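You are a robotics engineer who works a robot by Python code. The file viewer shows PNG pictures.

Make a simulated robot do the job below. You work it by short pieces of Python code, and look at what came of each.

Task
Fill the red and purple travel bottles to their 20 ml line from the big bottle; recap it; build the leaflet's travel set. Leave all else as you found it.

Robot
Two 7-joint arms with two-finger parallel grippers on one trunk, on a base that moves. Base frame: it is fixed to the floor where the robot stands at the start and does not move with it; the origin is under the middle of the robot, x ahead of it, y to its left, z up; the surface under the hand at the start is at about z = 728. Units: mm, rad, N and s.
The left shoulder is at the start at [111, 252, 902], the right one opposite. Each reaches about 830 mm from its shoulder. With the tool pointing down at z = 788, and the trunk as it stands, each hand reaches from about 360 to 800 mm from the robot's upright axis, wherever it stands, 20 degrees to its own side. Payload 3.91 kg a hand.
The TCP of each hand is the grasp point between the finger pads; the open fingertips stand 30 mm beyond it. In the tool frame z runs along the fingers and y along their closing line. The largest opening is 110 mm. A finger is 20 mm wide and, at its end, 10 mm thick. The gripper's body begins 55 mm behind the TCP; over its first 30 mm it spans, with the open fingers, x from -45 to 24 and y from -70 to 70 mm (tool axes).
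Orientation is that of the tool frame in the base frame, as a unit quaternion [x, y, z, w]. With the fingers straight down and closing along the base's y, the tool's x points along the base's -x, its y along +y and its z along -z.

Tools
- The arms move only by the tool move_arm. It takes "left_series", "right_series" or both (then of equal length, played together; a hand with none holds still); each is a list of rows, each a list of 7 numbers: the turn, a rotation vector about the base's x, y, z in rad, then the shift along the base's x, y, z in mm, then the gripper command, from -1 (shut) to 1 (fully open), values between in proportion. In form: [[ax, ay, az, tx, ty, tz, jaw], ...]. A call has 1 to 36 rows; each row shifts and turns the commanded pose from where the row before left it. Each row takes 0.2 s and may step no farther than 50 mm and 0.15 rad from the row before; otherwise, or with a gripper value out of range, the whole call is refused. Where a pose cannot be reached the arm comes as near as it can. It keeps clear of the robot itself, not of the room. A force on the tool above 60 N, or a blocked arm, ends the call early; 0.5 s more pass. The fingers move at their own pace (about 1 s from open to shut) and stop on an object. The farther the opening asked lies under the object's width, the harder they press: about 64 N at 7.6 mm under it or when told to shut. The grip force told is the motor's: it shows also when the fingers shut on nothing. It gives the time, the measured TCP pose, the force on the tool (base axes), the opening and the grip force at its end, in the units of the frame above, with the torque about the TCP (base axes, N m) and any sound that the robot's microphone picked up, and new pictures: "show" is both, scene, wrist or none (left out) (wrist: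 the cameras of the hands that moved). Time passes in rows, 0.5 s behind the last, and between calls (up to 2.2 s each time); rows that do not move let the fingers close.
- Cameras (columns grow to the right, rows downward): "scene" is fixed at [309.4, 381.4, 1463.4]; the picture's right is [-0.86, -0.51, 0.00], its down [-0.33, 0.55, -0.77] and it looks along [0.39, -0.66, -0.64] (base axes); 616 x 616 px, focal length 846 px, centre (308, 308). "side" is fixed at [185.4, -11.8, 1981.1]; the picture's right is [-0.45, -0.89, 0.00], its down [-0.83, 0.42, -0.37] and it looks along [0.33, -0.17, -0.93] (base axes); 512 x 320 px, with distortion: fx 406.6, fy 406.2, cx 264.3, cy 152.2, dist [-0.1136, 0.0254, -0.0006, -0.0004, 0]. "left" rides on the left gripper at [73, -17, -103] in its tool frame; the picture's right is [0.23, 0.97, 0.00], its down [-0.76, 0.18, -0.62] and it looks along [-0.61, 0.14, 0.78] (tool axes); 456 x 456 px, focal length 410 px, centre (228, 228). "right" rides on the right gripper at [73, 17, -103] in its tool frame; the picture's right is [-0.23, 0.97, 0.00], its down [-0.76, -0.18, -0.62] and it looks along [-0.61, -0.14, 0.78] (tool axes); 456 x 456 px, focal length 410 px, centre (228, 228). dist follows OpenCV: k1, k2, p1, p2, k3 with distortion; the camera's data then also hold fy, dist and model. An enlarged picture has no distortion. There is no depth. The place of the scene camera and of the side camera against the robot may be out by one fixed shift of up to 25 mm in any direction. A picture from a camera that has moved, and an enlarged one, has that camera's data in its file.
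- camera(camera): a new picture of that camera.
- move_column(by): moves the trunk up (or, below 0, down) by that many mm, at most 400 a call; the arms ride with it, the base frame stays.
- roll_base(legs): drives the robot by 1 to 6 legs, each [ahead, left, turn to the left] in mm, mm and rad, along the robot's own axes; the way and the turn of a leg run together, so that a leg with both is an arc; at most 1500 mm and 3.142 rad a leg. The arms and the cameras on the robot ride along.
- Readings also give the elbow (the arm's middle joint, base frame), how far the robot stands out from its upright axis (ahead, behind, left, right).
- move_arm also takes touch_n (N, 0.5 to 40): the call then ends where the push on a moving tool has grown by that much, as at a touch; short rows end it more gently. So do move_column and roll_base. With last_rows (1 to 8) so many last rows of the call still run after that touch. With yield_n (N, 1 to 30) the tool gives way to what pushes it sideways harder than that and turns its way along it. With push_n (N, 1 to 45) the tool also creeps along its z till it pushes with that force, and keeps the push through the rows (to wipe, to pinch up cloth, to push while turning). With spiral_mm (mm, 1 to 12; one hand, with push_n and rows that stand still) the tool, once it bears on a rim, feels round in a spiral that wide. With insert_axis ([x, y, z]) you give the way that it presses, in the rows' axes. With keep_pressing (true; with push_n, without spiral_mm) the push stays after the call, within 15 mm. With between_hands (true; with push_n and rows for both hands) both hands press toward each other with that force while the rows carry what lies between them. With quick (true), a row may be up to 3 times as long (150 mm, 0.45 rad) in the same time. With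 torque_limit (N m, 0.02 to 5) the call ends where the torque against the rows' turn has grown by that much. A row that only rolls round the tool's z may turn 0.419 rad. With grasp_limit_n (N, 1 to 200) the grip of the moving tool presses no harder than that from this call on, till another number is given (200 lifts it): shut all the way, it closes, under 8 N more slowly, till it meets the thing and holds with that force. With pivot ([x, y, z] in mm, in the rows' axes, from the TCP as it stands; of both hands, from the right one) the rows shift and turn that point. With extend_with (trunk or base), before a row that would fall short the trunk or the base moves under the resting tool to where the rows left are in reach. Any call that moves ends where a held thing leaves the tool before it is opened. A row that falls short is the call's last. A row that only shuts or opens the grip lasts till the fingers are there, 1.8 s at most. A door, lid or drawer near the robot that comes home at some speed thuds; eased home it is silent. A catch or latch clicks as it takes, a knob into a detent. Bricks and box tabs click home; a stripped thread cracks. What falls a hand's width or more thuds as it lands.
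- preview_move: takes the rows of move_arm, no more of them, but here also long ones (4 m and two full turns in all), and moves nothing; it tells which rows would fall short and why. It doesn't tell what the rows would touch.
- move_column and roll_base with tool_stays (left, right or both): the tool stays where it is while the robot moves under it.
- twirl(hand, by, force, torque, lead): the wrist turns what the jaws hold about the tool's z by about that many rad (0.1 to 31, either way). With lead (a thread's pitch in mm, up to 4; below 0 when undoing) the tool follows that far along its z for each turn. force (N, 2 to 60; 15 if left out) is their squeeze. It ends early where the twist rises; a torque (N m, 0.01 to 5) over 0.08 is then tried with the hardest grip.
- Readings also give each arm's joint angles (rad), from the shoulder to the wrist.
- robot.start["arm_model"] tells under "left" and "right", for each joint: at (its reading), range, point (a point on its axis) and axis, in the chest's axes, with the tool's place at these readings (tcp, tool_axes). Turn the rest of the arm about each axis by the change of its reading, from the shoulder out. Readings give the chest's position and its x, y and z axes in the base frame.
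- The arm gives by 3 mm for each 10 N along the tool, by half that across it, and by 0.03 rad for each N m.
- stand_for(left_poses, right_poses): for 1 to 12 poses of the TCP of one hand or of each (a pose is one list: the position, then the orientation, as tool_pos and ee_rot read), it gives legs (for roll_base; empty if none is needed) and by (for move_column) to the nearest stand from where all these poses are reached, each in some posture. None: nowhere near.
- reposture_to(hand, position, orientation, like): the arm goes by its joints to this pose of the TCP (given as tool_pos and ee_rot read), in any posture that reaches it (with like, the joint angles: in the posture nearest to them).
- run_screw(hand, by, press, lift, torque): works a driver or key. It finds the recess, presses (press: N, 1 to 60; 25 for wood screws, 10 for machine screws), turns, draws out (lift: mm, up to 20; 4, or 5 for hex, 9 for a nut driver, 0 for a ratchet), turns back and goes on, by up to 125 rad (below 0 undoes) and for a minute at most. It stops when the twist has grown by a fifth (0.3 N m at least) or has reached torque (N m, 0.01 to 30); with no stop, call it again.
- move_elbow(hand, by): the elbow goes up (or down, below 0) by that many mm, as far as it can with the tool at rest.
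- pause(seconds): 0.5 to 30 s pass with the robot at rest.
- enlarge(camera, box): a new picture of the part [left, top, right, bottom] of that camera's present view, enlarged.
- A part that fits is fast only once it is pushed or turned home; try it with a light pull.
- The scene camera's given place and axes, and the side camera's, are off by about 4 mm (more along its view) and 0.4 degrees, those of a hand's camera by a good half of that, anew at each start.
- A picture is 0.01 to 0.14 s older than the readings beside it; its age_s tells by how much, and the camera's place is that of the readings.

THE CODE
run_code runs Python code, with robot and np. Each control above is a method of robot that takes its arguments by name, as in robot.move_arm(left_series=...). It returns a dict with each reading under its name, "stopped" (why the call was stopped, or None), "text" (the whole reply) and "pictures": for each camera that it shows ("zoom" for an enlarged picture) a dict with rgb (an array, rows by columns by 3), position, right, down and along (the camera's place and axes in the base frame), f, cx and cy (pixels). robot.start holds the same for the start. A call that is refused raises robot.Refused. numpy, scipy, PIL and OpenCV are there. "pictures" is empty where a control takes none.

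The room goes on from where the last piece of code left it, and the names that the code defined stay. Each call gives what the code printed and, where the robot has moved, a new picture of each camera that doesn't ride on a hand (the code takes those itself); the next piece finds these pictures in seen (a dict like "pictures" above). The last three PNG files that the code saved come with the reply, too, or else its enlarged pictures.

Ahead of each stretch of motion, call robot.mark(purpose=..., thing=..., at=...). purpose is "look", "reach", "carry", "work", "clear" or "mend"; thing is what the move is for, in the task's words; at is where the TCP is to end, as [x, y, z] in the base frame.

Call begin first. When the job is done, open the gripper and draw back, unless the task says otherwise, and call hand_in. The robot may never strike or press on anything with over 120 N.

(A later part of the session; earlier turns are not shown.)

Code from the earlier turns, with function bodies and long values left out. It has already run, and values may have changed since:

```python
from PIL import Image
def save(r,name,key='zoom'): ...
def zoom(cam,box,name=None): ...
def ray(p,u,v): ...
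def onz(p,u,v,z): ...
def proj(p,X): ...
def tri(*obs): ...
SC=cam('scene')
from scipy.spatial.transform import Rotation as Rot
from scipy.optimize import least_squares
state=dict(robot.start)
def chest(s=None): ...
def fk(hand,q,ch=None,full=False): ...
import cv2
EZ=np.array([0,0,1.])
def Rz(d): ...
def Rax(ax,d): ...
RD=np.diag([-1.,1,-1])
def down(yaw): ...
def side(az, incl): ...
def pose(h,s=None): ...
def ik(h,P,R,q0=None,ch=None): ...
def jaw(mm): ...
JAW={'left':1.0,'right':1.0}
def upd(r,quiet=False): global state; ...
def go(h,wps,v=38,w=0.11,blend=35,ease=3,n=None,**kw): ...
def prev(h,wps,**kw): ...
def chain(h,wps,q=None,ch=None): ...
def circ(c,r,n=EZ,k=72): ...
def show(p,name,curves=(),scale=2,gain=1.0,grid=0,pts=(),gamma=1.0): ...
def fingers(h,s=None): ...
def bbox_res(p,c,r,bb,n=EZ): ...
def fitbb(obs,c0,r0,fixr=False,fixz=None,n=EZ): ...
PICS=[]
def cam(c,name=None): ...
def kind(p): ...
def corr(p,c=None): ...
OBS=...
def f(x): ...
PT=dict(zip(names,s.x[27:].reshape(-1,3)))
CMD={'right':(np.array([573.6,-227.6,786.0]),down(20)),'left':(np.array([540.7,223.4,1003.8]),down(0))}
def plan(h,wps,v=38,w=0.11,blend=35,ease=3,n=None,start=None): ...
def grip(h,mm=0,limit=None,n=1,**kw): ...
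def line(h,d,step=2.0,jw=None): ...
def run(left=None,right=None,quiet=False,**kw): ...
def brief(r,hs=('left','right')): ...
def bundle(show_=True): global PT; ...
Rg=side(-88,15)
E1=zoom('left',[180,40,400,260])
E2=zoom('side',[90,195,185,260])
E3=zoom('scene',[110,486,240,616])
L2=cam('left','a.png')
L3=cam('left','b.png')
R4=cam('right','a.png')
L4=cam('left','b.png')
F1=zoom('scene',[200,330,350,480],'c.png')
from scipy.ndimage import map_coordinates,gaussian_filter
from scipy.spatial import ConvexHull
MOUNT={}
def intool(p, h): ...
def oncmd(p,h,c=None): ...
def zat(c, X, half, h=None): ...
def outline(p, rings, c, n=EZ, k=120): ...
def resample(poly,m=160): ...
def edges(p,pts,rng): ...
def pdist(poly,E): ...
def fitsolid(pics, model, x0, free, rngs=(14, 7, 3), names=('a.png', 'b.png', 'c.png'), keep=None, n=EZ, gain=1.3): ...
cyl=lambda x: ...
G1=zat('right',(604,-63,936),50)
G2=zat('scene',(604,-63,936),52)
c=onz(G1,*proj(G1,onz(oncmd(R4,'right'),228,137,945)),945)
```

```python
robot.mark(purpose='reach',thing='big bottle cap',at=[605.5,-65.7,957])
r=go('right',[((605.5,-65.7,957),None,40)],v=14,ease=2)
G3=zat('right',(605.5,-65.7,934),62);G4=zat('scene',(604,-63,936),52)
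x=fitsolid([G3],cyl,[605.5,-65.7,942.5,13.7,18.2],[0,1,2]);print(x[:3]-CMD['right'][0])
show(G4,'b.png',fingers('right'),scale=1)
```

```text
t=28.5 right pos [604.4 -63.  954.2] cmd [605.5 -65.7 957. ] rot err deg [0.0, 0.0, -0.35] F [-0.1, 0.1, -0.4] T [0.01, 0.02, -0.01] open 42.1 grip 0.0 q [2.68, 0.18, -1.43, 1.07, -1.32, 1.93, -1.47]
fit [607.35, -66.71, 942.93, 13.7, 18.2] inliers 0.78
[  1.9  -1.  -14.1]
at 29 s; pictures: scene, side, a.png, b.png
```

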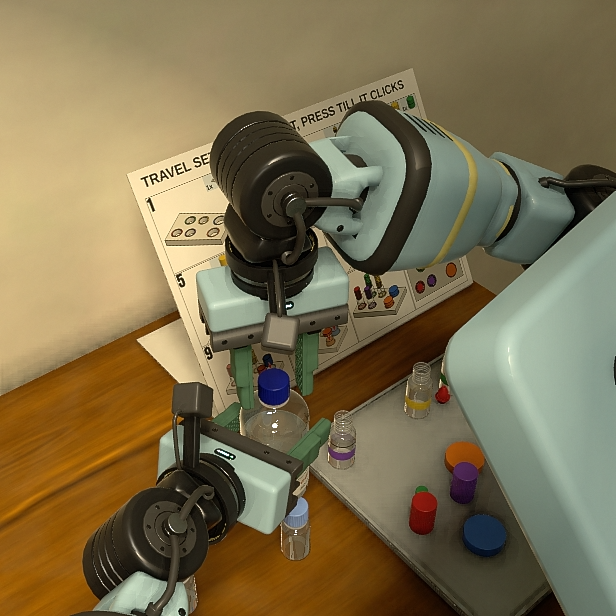

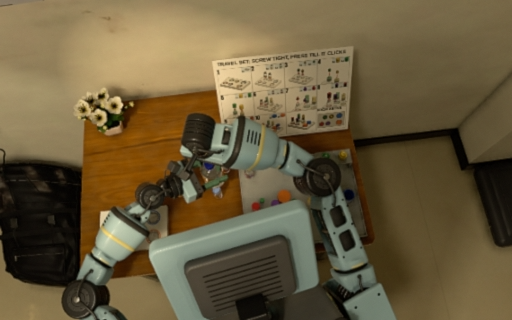

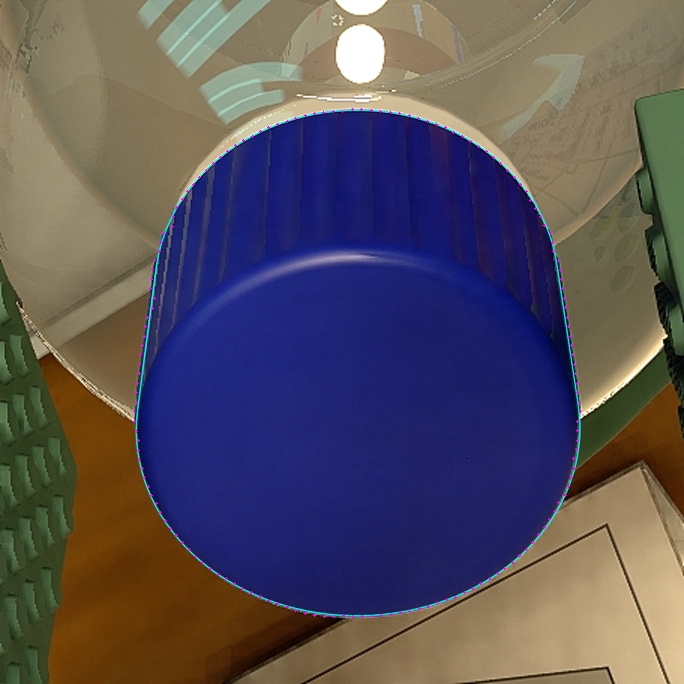

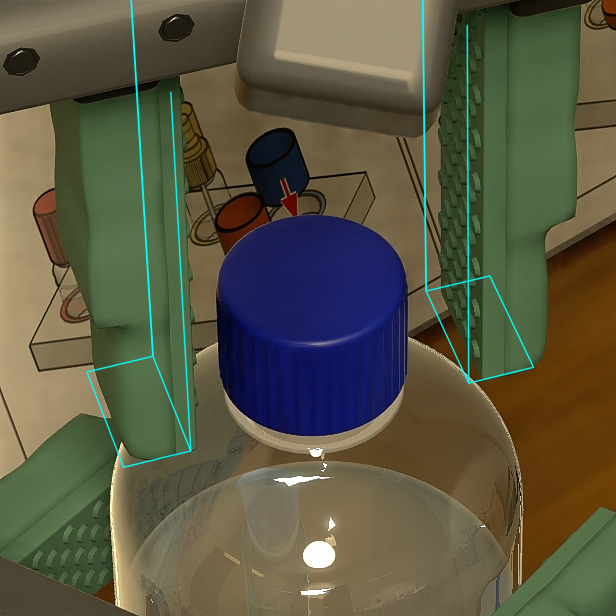

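```python
robot.mark(purpose='work',thing='big bottle cap',at=[606.5,-66.2,965])
run(right=line('right',[1.1,-0.5,0],2,jw=34),quiet=True)
r=upd(robot.twirl(hand='right',by=-20,force=30,torque=2.0,lead=-3),True);brief(r)
R5=cam('right','a.png');G5=zat('scene',(604,-63,936),60);show(G5,'b.png',scale=1)
```

```text
! fingers rolled: -10.472
  ! strokes: 4
  ! stopped: it has come off its thread and is still held
t=72.6 left pos [607.  -63.8 881. ] cmd [605. -63. 881.] rot err deg [-0.01, 0.12, 0.15] F [0.1, -0.5, -2.0] T [0.04, -0.01, -0.02] open 60.7 grip 49.5 q [2.31, 0.46, -1.5, 1.52, -0.62, 0.58, -0.97]
t=72.6 right pos [606.3 -62.1 964.4] cmd [606.6 -66.2 957. ] rot err deg [-0.19, -0.18, 59.7] F [0.3, 0.3, 0.0] T [0.01, -0.05, 0.01] open 26.1 grip 31.2 q [2.69, 0.15, -1.39, 1.02, -1.35, 1.97, -2.54]
at 73 s; pictures: scene, side, a.png, b.png
```

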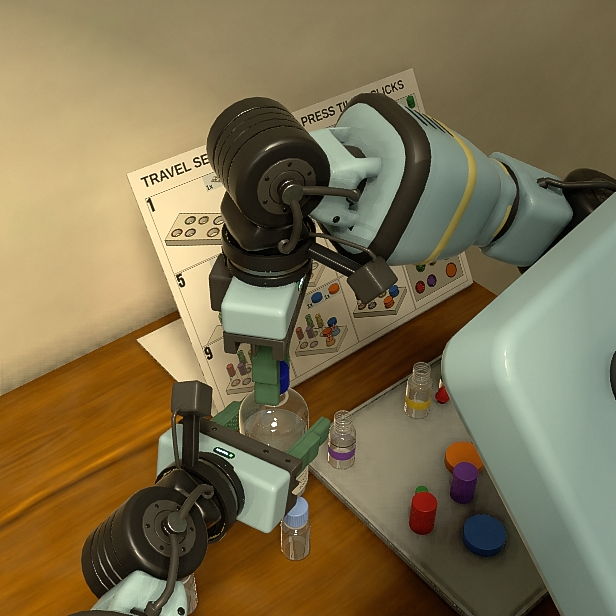

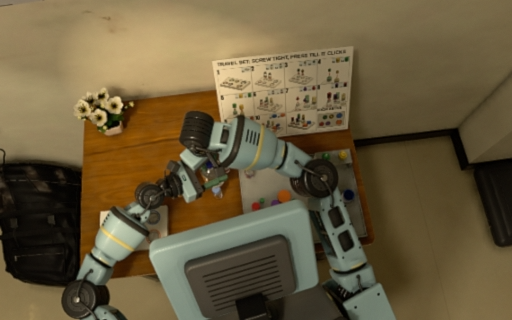

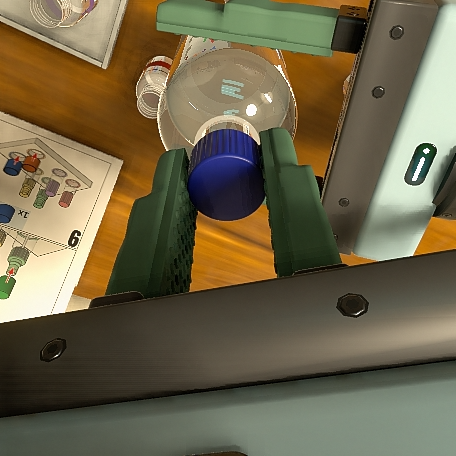

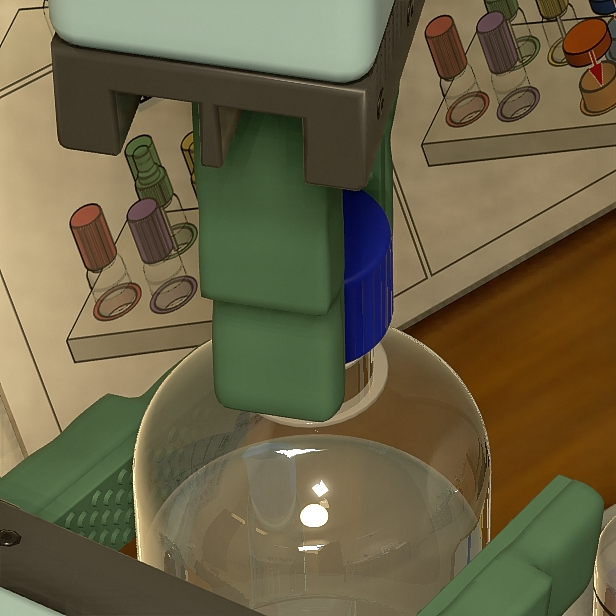

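```python
CAPOFF=dict(state);CMD['right']=(np.array([606.3,-63.0,964.8]),down(19.7));JAW['right']=-1.0
REF=zoom('right',[160,90,300,230]);REFc=oncmd(REF,'right')
x=fitsolid([REFc],cyl,[605.5,-63,950,13.7,18.2],[0,1,2],rngs=(25,14,7,3));print(CMD['right'][1].T@(x[:3]-CMD['right'][0]))
def viewpose(camp,yaw,pitch):
    R=Rz(yaw)@Rax([0,1,0],-pitch)@RD;return np.array(camp,float)-R@MOUNT['right'][0],R
for camp,yaw,pitch in[((445,-290,950),20,12),((450,-290,945),18,15),((470,-230,950),10,15)]:
    P,R=viewpose(camp,yaw,pitch);p=oncmd(R5,'right',(P,R))
    print(P,'tip',P+32*R[:,2],[proj(p,X) for X in(PT['purm'],PT['purm']-[0,0,68],PT['red2'],PT['red2']-[0,0,68])])
    chain('right',[((590,-110,990),down(20)),(P,R)])
```

```text
fit [607.97, -63.28, 951.32, 13.7, 18.2] inliers 0.89
[-1.5 -0.8 13.5]
[ 538.  -274.2  864.4] tip [ 544.3 -272.   833.1] [array([399.3, 199.4]), array([366.1, 122.8]), array([444.5, 253.2]), array([410.7, 182.2])]
[ 590 -110  990] [2.73, 0.29, -1.4, 1.14, -1.29, 2.01, -2.54] 0.0 0.0 elbow [ 407.3 -317.2 1042.5]
[ 538. -274.  864.] [2.52, 0.98, -1.38, 1.91, -1.44, 1.71, -2.54] 0.0 0.0 elbow [ 315.2 -512.9  950.3]
[ 547.7 -276.1  864.4] tip [ 555.5 -273.6  833.5] [array([415.2, 172.1]), array([378.3,  92.4]), array([461.2, 226.7]), array([424.7, 153.8])]
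[ 590 -110  990] [2.73, 0.29, -1.4, 1.14, -1.29, 2.01, -2.54] 0.0 0.0 elbow [ 407.3 -317.2 1042.5]
[ 548. -276.  864.] [2.51, 0.99, -1.39, 1.92, -1.48, 1.66, -2.52] 0.0 0.0 elbow [ 312.8 -515.   948.9]
[ 568.6 -229.9  869.4] tip [ 576.8 -228.4  838.5] [array([349.7, 116.2]), array([320.5,  37.7]), array([434. , 178.7]), array([397.4, 104.6])]
[ 590 -110  990] [2.73, 0.29, -1.4, 1.14, -1.29, 2.01, -2.54] 0.0 0.0 elbow [ 407.3 -317.2 1042.5]
[ 569. -230.  869.] [2.54, 0.84, -1.42, 1.84, -1.51, 1.67, -2.3] 0.0 0.0 elbow [ 349.4 -479.1  963. ]
at 73 s; pictures: a.png
```

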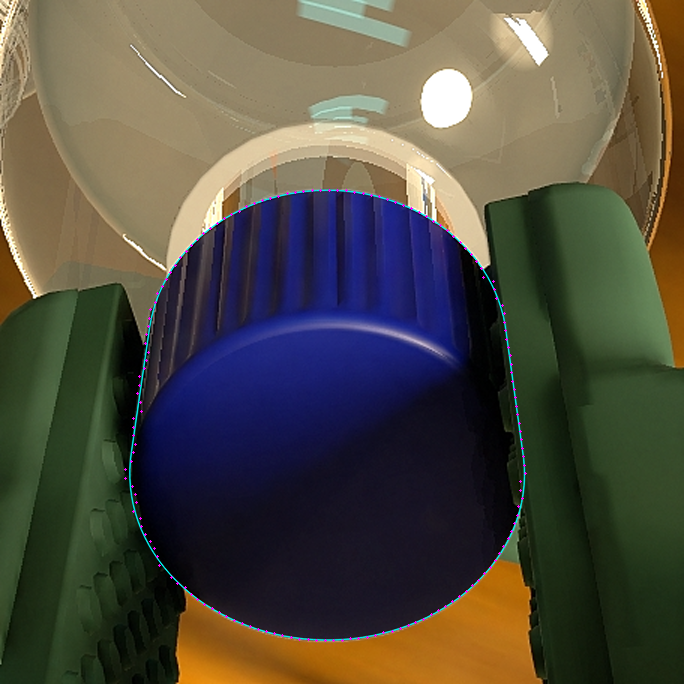

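```python
Pv,Rv=viewpose((432,-305,955),24,14)
robot.mark(purpose='carry',thing='big bottle cap',at=Pv.tolist())
r=go('right',[((606.3,-63,995),),((575,-170,985),),(Pv,Rv)],v=34,blend=25)
R6=cam('right','a.png');H1=zat('scene',(604,-63,915),60);show(H1,'b.png',grid=50,scale=2)
L5=cam('left','c.png');L5['hand']='left'
```

```text
t=75.6 right pos [ 524.8 -279.8  873.7] cmd [ 526.4 -281.6  872.7] rot err deg [-0.11, -0.11, -0.18] F [0.0, 0.1, 0.3] T [0.01, 0.02, -0.01] open 26.2 grip 25.7 q [2.52, 1.03, -1.35, 1.97, -1.43, 1.7, -2.6]
at 76 s; pictures: scene, side, a.png, b.png, c.png
```

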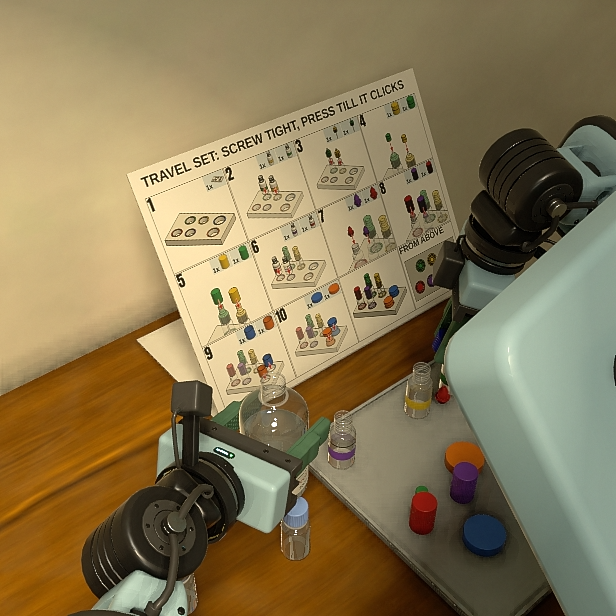

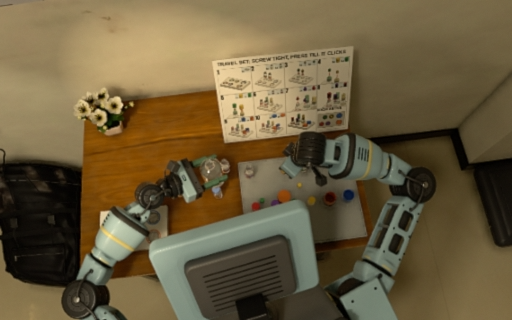

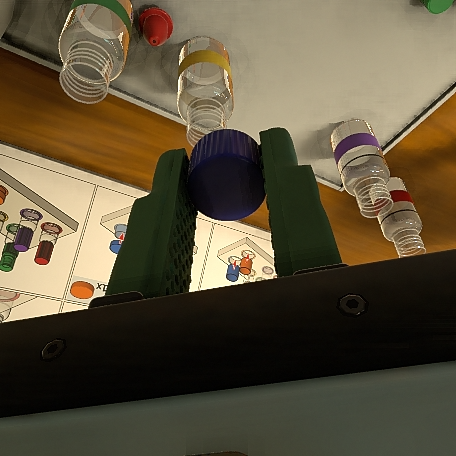

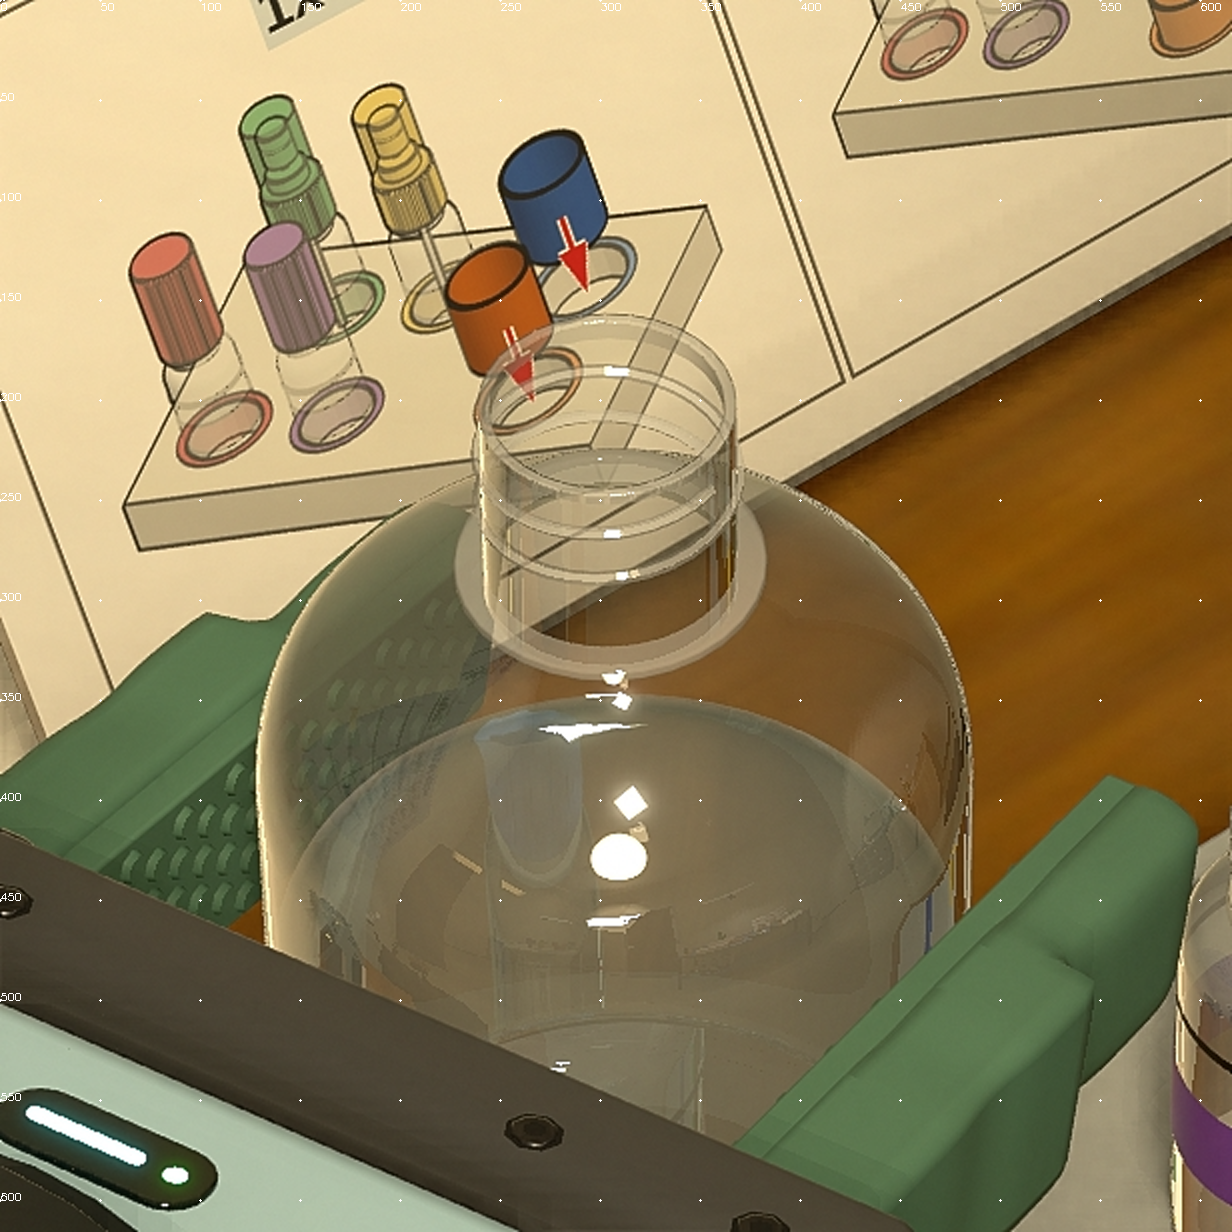

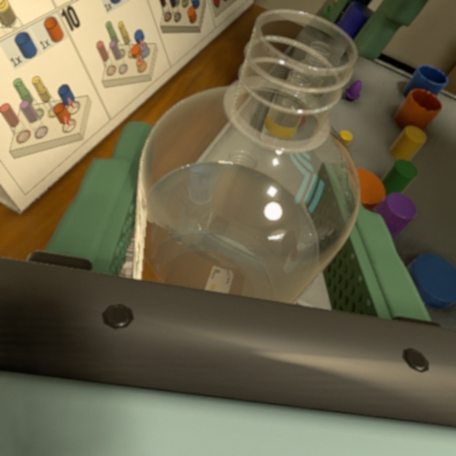

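```python
m=fitbb([(H1,(238,368.5,156.5,248))],[602.5,-61.7,943],11,fixz=943.2);print(m)
bc=np.array(m[0][:2]);zl=943.2
H2=zoom('left',[220,0,380,160]);H2=oncmd(H2,'left');show(H2,'b.png',grid=50)
def prof(h):  # outer radius at h below the lip
    return np.where(h<20,11.2,np.where(h<43,11.2+(31-11.2)*np.sqrt(np.clip(1-((43-h)/23)**2,0,1)),31))
show(H1,'a.png',[circ((*bc,zl-h),float(prof(np.array(h)))) for h in(0,22,26,32,38,43)]+[circ((*bc,zl-65),29.8),circ((*bc,zl-17.5),13.6)],scale=2)
```

```text
([603.27, -61.53, 943.2, 10.77], [0.03, -0.03, -0.04, 0.04, 0.0])
at 76 s; pictures: b.png, a.png
```

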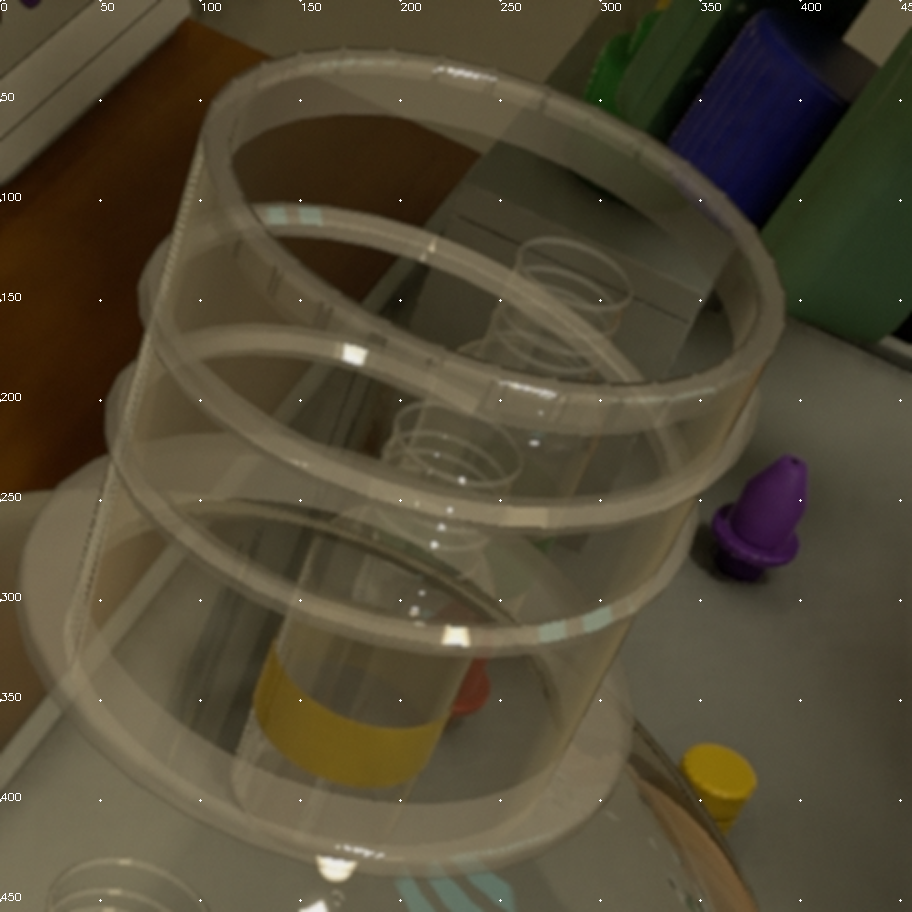

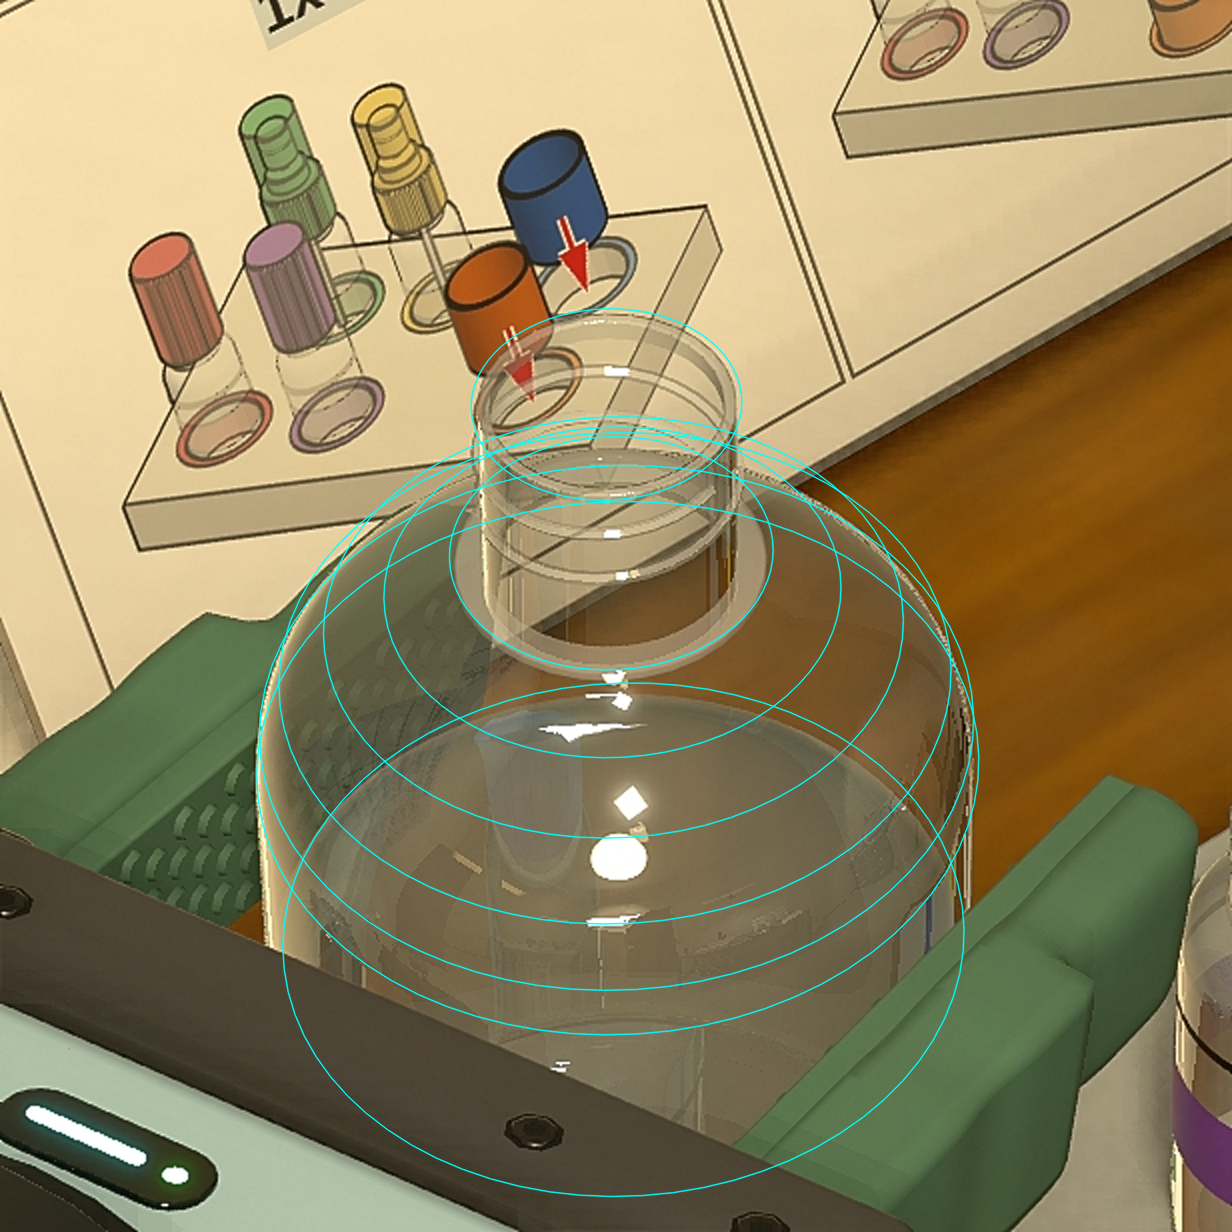

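```python
m=fitbb([(H2,(99,392.5,23.5,None))],[604,-63,943],10.8,fixr=True);print(m)
PL,RL=CMD['left'];print(RL.T@(np.array(m[0][:3])-PL))
def rin(h): return np.where(h<19,9.7,np.where(h<45,9.7+(29.8-9.7)*np.clip(1-((45-h)/26)**2,0,1)**0.62,29.8))
hh=np.arange(0,137,.1)+.05
def vol(th,head=0):
    t=np.radians(th);r=rin(hh)
    # lip at lateral -9.7; liquid below the level plane
    y=-9.7+(hh*np.cos(t)+head)/np.sin(t);y=np.clip(y/r,-1,1)
    return (r*r*(np.pi/2+np.arcsin(y)+y*np.sqrt(1-y*y))).sum()*.1/1000
V0=(np.pi*rin(hh)**2)[hh>66.3].sum()*.1/1000;print('V0',V0)
for th in range(70,86): print(th,round(vol(th),1),round(vol(th,1),1),round(vol(th,2),1))
```

```text
([601.93, -62.77, 938.98, 10.8], [-0.0, 0.0, -0.0, 0.0])
[ 55.9   3.1 -15.3]
V0 197.24309776463733
70 260.2 264.7 269.0
71 255.2 259.9 264.6
72 249.5 254.6 259.6
73 243.3 248.7 254.0
74 236.2 242.0 247.7
75 228.3 234.5 240.6
76 220.0 226.4 232.7
77 211.3 217.9 224.4
78 202.4 209.1 215.8
79 193.2 200.0 206.8
80 183.9 190.8 197.7
81 174.5 181.4 188.4
82 165.0 172.0 178.9
83 155.5 162.5 169.5
84 146.0 152.9 159.9
85 136.5 143.4 150.4
at 76 s; pictures: none, as the robot has not moved
```

```python
NT=Rg.T@EZ;MT=NT*60.5
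def pourpose(lip,az,th,lean=0):
    a=np.radians(az);t=np.radians(th);ax=np.array([np.cos(a)*np.sin(t),np.sin(a)*np.sin(t),np.cos(t)]);up=np.array([-np.cos(a)*np.cos(t),-np.sin(a)*np.cos(t),np.sin(t)])
    R=Rax(ax,lean)@side(az,15+th);return np.array(lip)+10.8*up-R@MT,R
BP=np.vstack([circ(MT-NT*h,float(rin(np.array(h)))+1.3,NT,24) for h in [0,6,12,18,22,26,32,38,45,60,75,90,105,120,139]])
def handpts(o):
    pts=[]
    for sg in(1,-1):
        for z,t in((30,10),(12,11),(8,17),(-15,17),(-45,18)):
            pts+=[[x,sg*(o/2+y),z] for x in(-10,10) for y in(0,t)]
    pts+=[[x,y,z] for x in(-24,24) for y in np.linspace(-70,70,8) for z in(-55,-85)]+[[-45,y,z] for y in(-25,25) for z in(-55,-85)]
    return np.array(pts,float)
OBST={'b1':(PT['b1'],14.5),'b2':(PT['b2'],14.5),'rcap':(PT['rcap'],12),'pcap':(PT['pcap'],12),'gbut':(PT['gbut'],6),'redneck':(PT['red2'],10),'redbody':(PT['red2']-[0,0,18],15),'purneck':(PT['purm'],10),'purbody':(PT['purm']-[0,0,18],15),'yel':(PT['yelm'],15)}
def clearance(h,rows,pts,obst=OBST,start=None):
    P,R=start or CMD[h];best={k:(1e9,0) for k in obst};zmin=1e9
    for i,row in enumerate(rows):
        P=P+row[3:6];R=Rot.from_rotvec(row[:3]).as_matrix()@R;W=pts@R.T+P;zmin=min(zmin,W[:,2].min())
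        for k,(c,r) in obst.items():
            dr=np.linalg.norm(W[:,:2]-c[:2],axis=1)-r;dz=W[:,2]-c[2];d=np.where((dr>0)&(dz>0),np.hypot(dr,dz),np.maximum(dr,dz)).min()
            if d<best[k][0]: best[k]=(round(d,1),i)
    print({k:(float(v[0]),v[1]) for k,v in best.items()},'zmin',round(zmin,1))
def dirv(az): return np.array([np.cos(np.radians(az)),np.sin(np.radians(az)),0])
AZ=-50;lipP=PT['purm']-3*dirv(AZ)+[0,0,5]
wps=[((578,-98,895),side(-64,50)),pourpose(lipP+[0,0,55],AZ,64),pourpose(lipP+[0,0,8],AZ,73)]
rows=plan('left',wps,v=14,w=0.06,blend=25);print(len(rows),[w[0] for w in wps])
clearance('left',rows,np.vstack([BP,handpts(61)]))
prev('left',wps+[pourpose(lipP,AZ,82)],v=14,w=0.06)
chain('left',wps+[pourpose(lipP,AZ,82)])
```

```text
28 [(578, -98, 895), array([ 551.3, -124.3,  845.2]), array([ 550.1, -122.8,  807.6])]
{'b1': (5.7, 0), 'b2': (64.0, 0), 'rcap': (20.9, 27), 'pcap': (63.5, 27), 'gbut': (41.1, 27), 'redneck': (24.5, 0), 'redbody': (31.3, 0), 'purneck': (10.3, 27), 'purbody': (14.5, 27), 'yel': (96.4, 27)} zmin 754.9
left 30 left hand would fall short: row 26, 27 (row 26: the arm would meet the robot's body; short by 4.0 mm and 0.035 rad; no clear posture reaches the last pose from here; it does with the base 0.0 mm ahead and -100.0 to the left; it does with the tool turned by [-0.192, -0.175, 0.0] rad about the base axes; with extend_with the robot looks for a place from which the rows are in reach)
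[578 -98 895] [2.97, 0.16, -2.03, 1.56, -0.91, 0.62, 0.06] 0.0 0.0 elbow [ 380.3  278.5 1098. ]
[ 551. -124.  845.] [2.94, -0.17, -2.06, 1.23, -0.79, 1.14, 0.27] 0.0 0.0 elbow [ 378.4  168.3 1084.1]
[ 550. -123.  808.] [2.85, -0.26, -2.1, 1.09, -0.76, 1.28, 0.22] 0.0 0.0 elbow [ 387.7  141.2 1053.7]
[ 550. -123.  809.] [2.78, -0.37, -2.12, 0.86, -0.72, 1.52, 0.14] 0.0 0.0 elbow [ 385.9  109.3 1028.6]
at 76 s; pictures: scene, side
```

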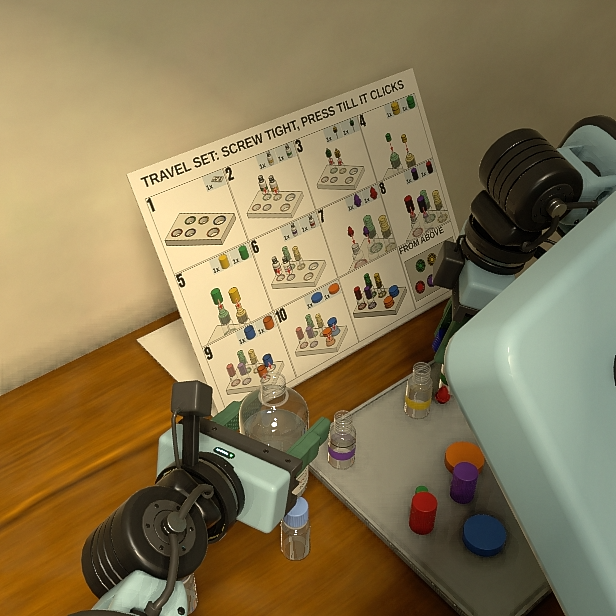

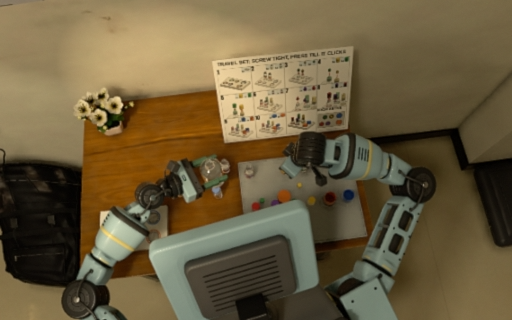

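```python
def ppath(lean,az=AZ,thf=82):
    lip=PT['purm']-3*dirv(az)+[0,0,5]
    return [((578,-98,895),side(-64,50)),pourpose(lip+[0,0,55],az,64,lean),pourpose(lip+[0,0,8],az,73,lean),pourpose(lip,az,thf,lean)]
rl=plan('left',ppath(0),n=30);rr=plan('right',[(CMD['right'][0]+[-30,-120,60],)],n=8);rr+= [[0]*6+[-1]]*22
print(robot.preview_move(left_series=rl,right_series=rr)['text'])
for lean in(-25,-15,-8,8,15,25):
    w=ppath(lean);print(lean,'wrist',w[-1][0]-190*w[-1][1][:,2],robot.preview_move(left_series=plan('left',w,n=30))['text'][:200])
```

```text
left hand would fall short: row 26, 27 (row 26: the arm would meet the robot's body; short by 5.0 mm and 0.035 rad; no clear posture reaches the last pose from here; it does with the base 0.0 mm ahead and -100.0 to the left; it does with the tool turned by [-0.192, -0.175, 0.0] rad about the base axes; with extend_with the robot looks for a place from which the rows are in reach)
-25 wrist [625.7 -92.2 980.8] left hand would fall short: row 28 (row 28: the arm would meet the robot's body; short by 1.0 mm and 0.052 rad; no clear posture reaches the last pose from here; it does with the base 100.0 mm ahead a
-15 wrist [ 601.7 -110.4  991.7] every row is in reach
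-8 wrist [ 584.5 -124.   996.1] left hand would fall short: row 27 (row 27: the arm would meet the robot's body; short by 3.0 mm and 0.052 rad; no clear posture reaches the last pose from here; it does with the base 100.0 mm ahead a
8 wrist [ 545.3 -156.9  996.1] left hand would fall short: row 25, 26, 27, 28 (row 25: the arm would meet the robot's body; short by 4.0 mm and 0.017 rad; no clear posture reaches the last pose from here; it does with the base 0.0 
15 wrist [ 528.9 -171.5  991.7] left hand would fall short: row 25, 26, 27, 28 (row 25: the arm would meet the robot's body; short by 13.0 mm and 0.07 rad; no clear posture reaches the last pose from here; it does with the base 0.0 
25 wrist [ 506.9 -191.9  980.8] left hand would fall short: row 23, 24, 25, 26, 27, 28 (row 23: the arm would meet the robot's body; short by 4.0 mm and 0.035 rad; no clear posture reaches the last pose from here; it does with the b
at 76 s; pictures: scene, side
```

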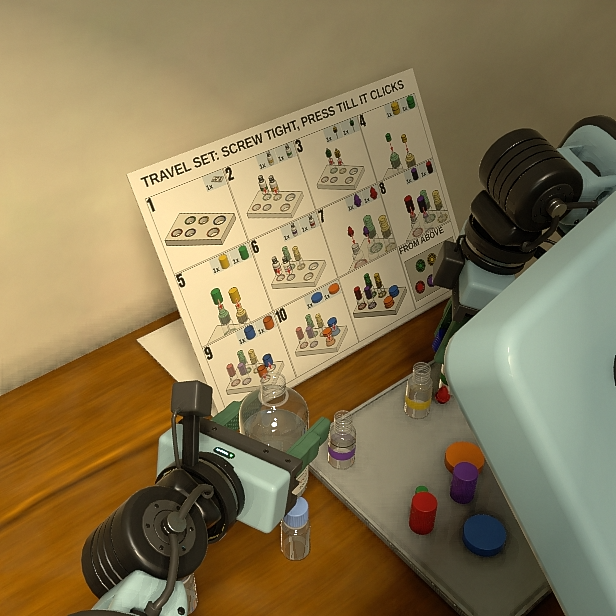

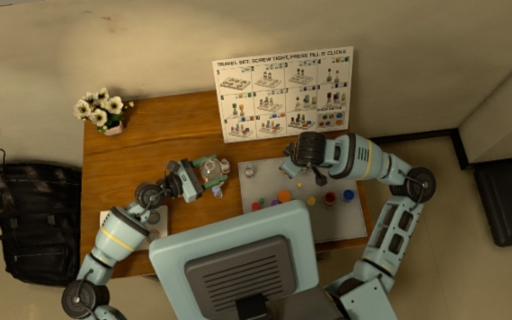

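```python
for az,lean,thf in[(-50,-15,85),(-50,-18,84),(-55,-15,84),(-55,-10,82),(-50,-12,82),(-50,-20,82)]:
    w=ppath(lean,az,thf);print(az,lean,thf,robot.preview_move(left_series=plan('left',w,n=30))['text'][:130])
def p7(P,R): return [float(x) for x in np.r_[P,Rot.from_matrix(R).as_quat()]]
lipR=PT['red2']-3*dirv(-110)+[0,0,5]
print(robot.stand_for(left_poses=[p7(*pourpose(lipP,-50,88)),p7(*pourpose(lipR,-110,86))])['text'])
```

```text
-50 -15 85 left hand would fall short: row 27, 28 (row 27: the arm would meet the robot's body; short by 1.0 mm and 0.052 rad; no clear postu
-50 -18 84 left hand would fall short: row 27, 28 (row 27: the arm would meet the robot's body; short by 1.0 mm and 0.052 rad; no clear postu
-55 -15 84 left hand would fall short: row 26, 27 (row 26: the arm would meet the robot's body; short by 4.0 mm and 0.052 rad; no clear postu
-55 -10 82 left hand would fall short: row 27 (row 27: the arm would meet the robot's body; short by 3.0 mm and 0.052 rad; no clear posture r
-50 -12 82 every row is in reach
-50 -20 82 every row is in reach
legs: [[150.0, -75.0, 0.0]]
by: 0.0
at 76 s; pictures: scene, side
```

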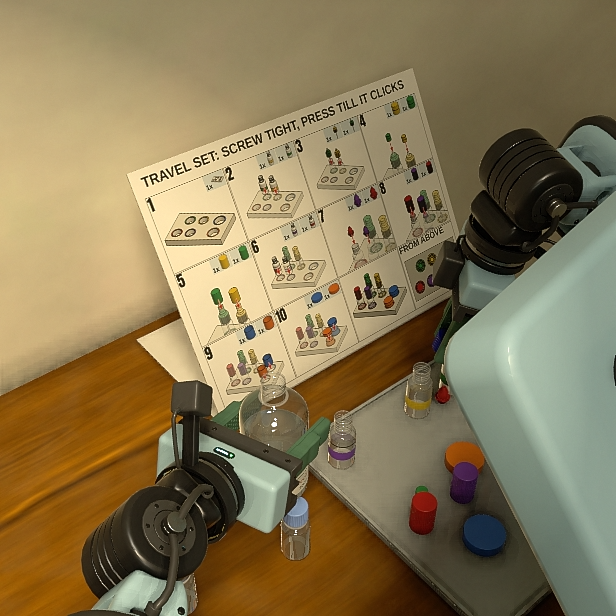

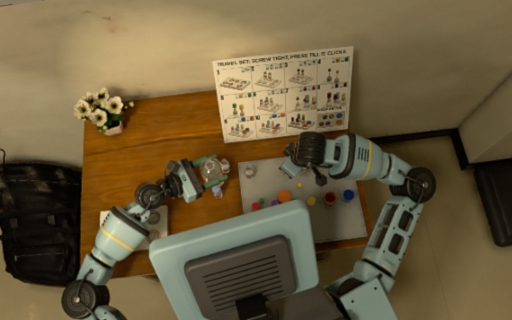

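```python
robot.mark(purpose='carry',thing='big bottle',at=[550,-123,808])
r=upd(robot.roll_base(legs=[[0,0,-0.22]],tool_stays='both'),True);print(r['text']);brief(r)
R7=cam('right','a.png')
for lean in(0,-8):
    w=ppath(lean,-50,86);print(lean,robot.preview_move(left_series=plan('left',w,n=30))['text'][:200])
```

```text
clock: 78.0
left_tool_pos: [606.6, -62.2, 882.1]
left_ee_rot: [0.572, -0.55, 0.437, 0.424]
left_ft_force: [-0.1, 0.3, -2.3]
left_ft_torque: [-0.01, 0.04, -0.02]
left_opening: 60.7
left_grasp_force: 49.9
left_joint angles: [2.349, 0.841, -1.555, 1.787, -0.665, 0.478, -0.89]
left_elbow: [450.9, 390.2, 914.1]
right_tool_pos: [525.3, -279.9, 873.5]
right_ee_rot: [-0.205, 0.971, 0.025, 0.12]
right_ft_force: [-0.4, 0.7, -0.3]
right_ft_torque: [0.01, -0.03, 0.01]
right_opening: 26.2
right_grasp_force: 26.1
right_joint angles: [2.503, 0.677, -1.377, 1.749, -1.456, 1.637, -2.677]
right_elbow: [278.1, -508.0, 964.0]
trunk travel left (down, up): [-162.0, 352.0]
robot x, y, heading: [0.6, 3.1, -0.219]
stands out: [653.0, 324.0, 548.0, 509.0]
chest position: [95.6, -20.7, 912.8]
chest axes: [[0.734, -0.164, -0.6591], [0.2179, 0.976, -0.0001], [0.6433, -0.1436, 0.752]]
t=78.0 left pos [606.6 -62.2 882.1] cmd [605. -63. 881.] rot err deg [-0.01, 0.25, 0.06] F [-0.1, 0.3, -2.3] T [-0.01, 0.04, -0.02] open 60.7 grip 49.9 q [2.35, 0.84, -1.56, 1.79, -0.66, 0.48, -0.89]
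t=78.0 right pos [ 525.3 -279.9  873.5] cmd [ 526.4 -281.6  872.7] rot err deg [-0.0, -0.09, -0.16] F [-0.4, 0.7, -0.3] T [0.01, -0.03, 0.01] open 26.2 grip 26.1 q [2.5, 0.68, -1.38, 1.75, -1.46, 1.64, -2.68]
0 every row is in reach
-8 every row is in reach
at 78 s; pictures: scene, side, a.png
```

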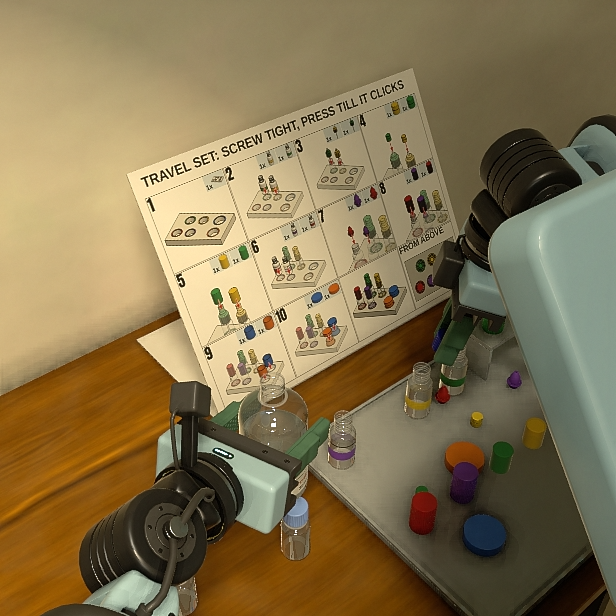

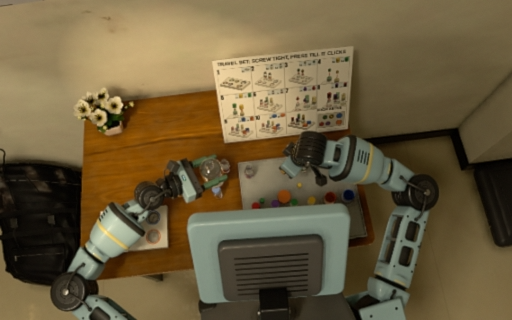

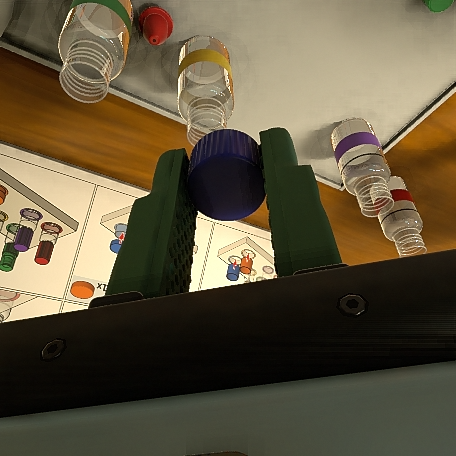

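```python
CMD['left']=(np.array([605.8,-62.6,881.2]),CMD['left'][1]);CMD['right']=(np.array([525.5,-280.3,873.3]),CMD['right'][1])
BOXP=[310,110,440,240]
P0=zoom('right',BOXP);show(P0,'c.png',grid=50,gain=1.3)
wps=[((580,-96,897),side(-64,50)),pourpose(lipP+[0,0,55],AZ,64),pourpose(lipP+[0,0,8],AZ,73)]
r=go('left',wps,v=14,w=0.06,blend=25)
P1=zoom('right',[300,100,456,256]);show(P1,'a.png',grid=50,gain=1.3);L6=cam('left','b.png')
```

```text
t=84.0 left pos [ 550.3 -122.8  809.3] cmd [ 550.1 -122.8  807.6] rot err deg [0.08, 0.07, 0.2] F [0.4, 0.1, -2.1] T [-0.03, -0.05, -0.01] open 60.7 grip 49.7 q [2.69, 0.17, -1.82, 1.44, -1.18, 1.43, 0.55]
at 84 s; pictures: scene, side, c.png, a.png, b.png
```

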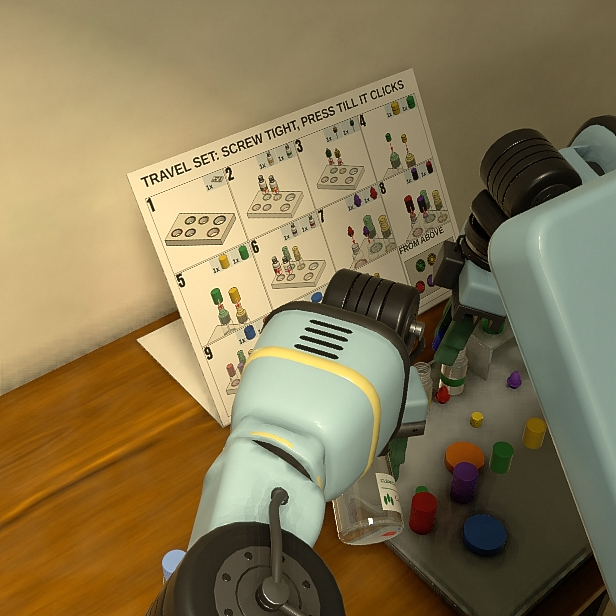

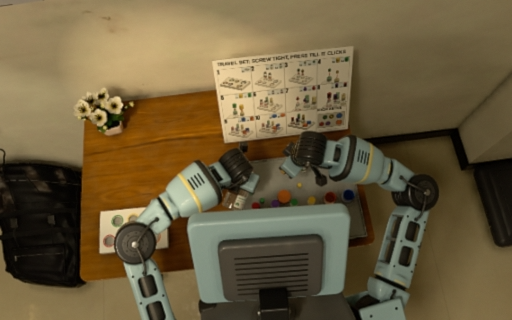

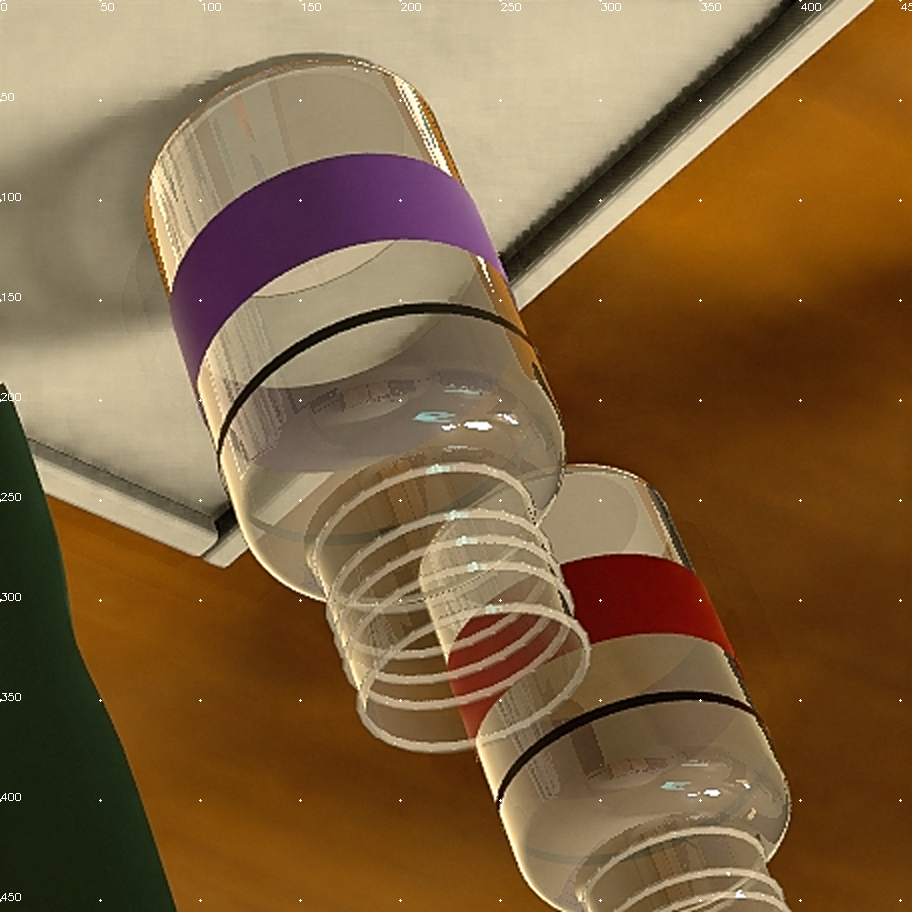

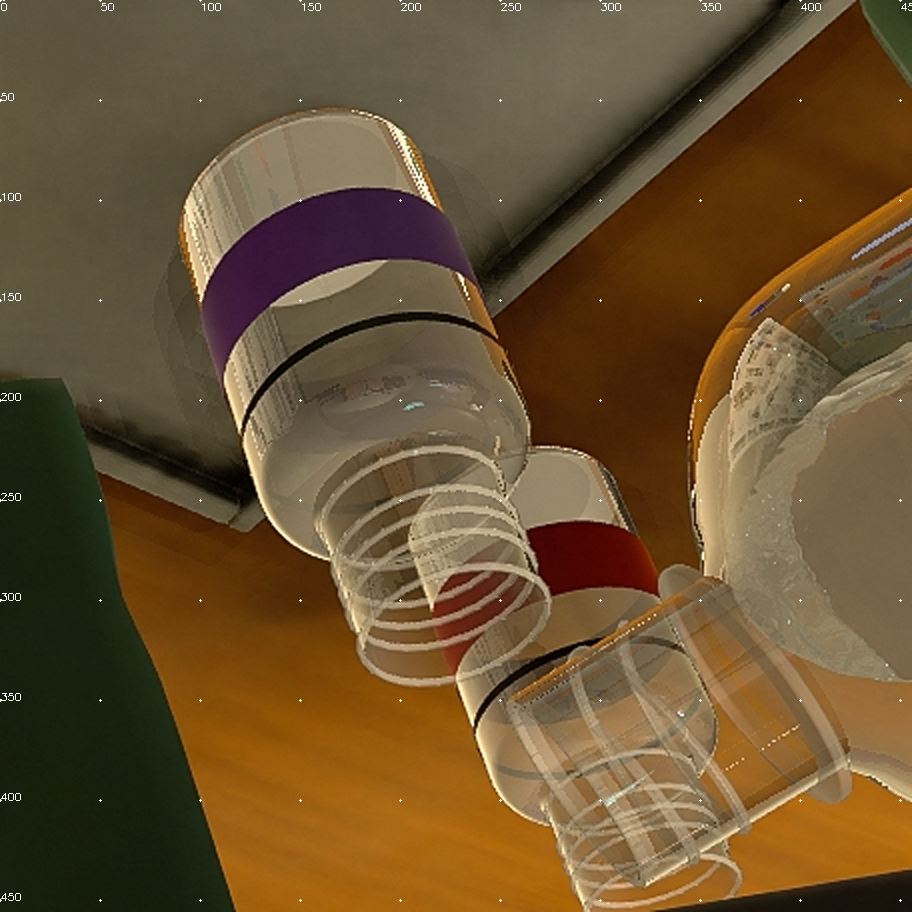

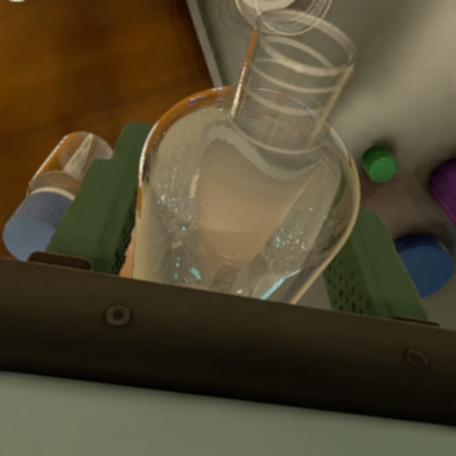

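```python
def bigmodel(c=None,mt=None):
    P,R=c or CMD['left'];n=R@NT;m=P+R@(MT if mt is None else mt)
    return [circ(m,10.8,n),circ(m-17.5*n,13.3,n),circ(m-45*n,31,n)]
def smallmodel(m): return [circ(m,9.6),circ(m-[0,0,34.5],14.6),circ(m-[0,0,68],14.6)]
P1c=oncmd(P1,'right')
show(P1c,'a.png',bigmodel()+smallmodel(PT['purm'])+smallmodel(PT['red2'])[:1],grid=50,gain=1.3)
Q1=oncmd(zoom('left',[215,0,375,160]),'left');show(Q1,'b.png',bigmodel()+smallmodel(PT['purm']),grid=50,gain=1.5)
```

```text
at 84 s; pictures: a.png, b.png
```

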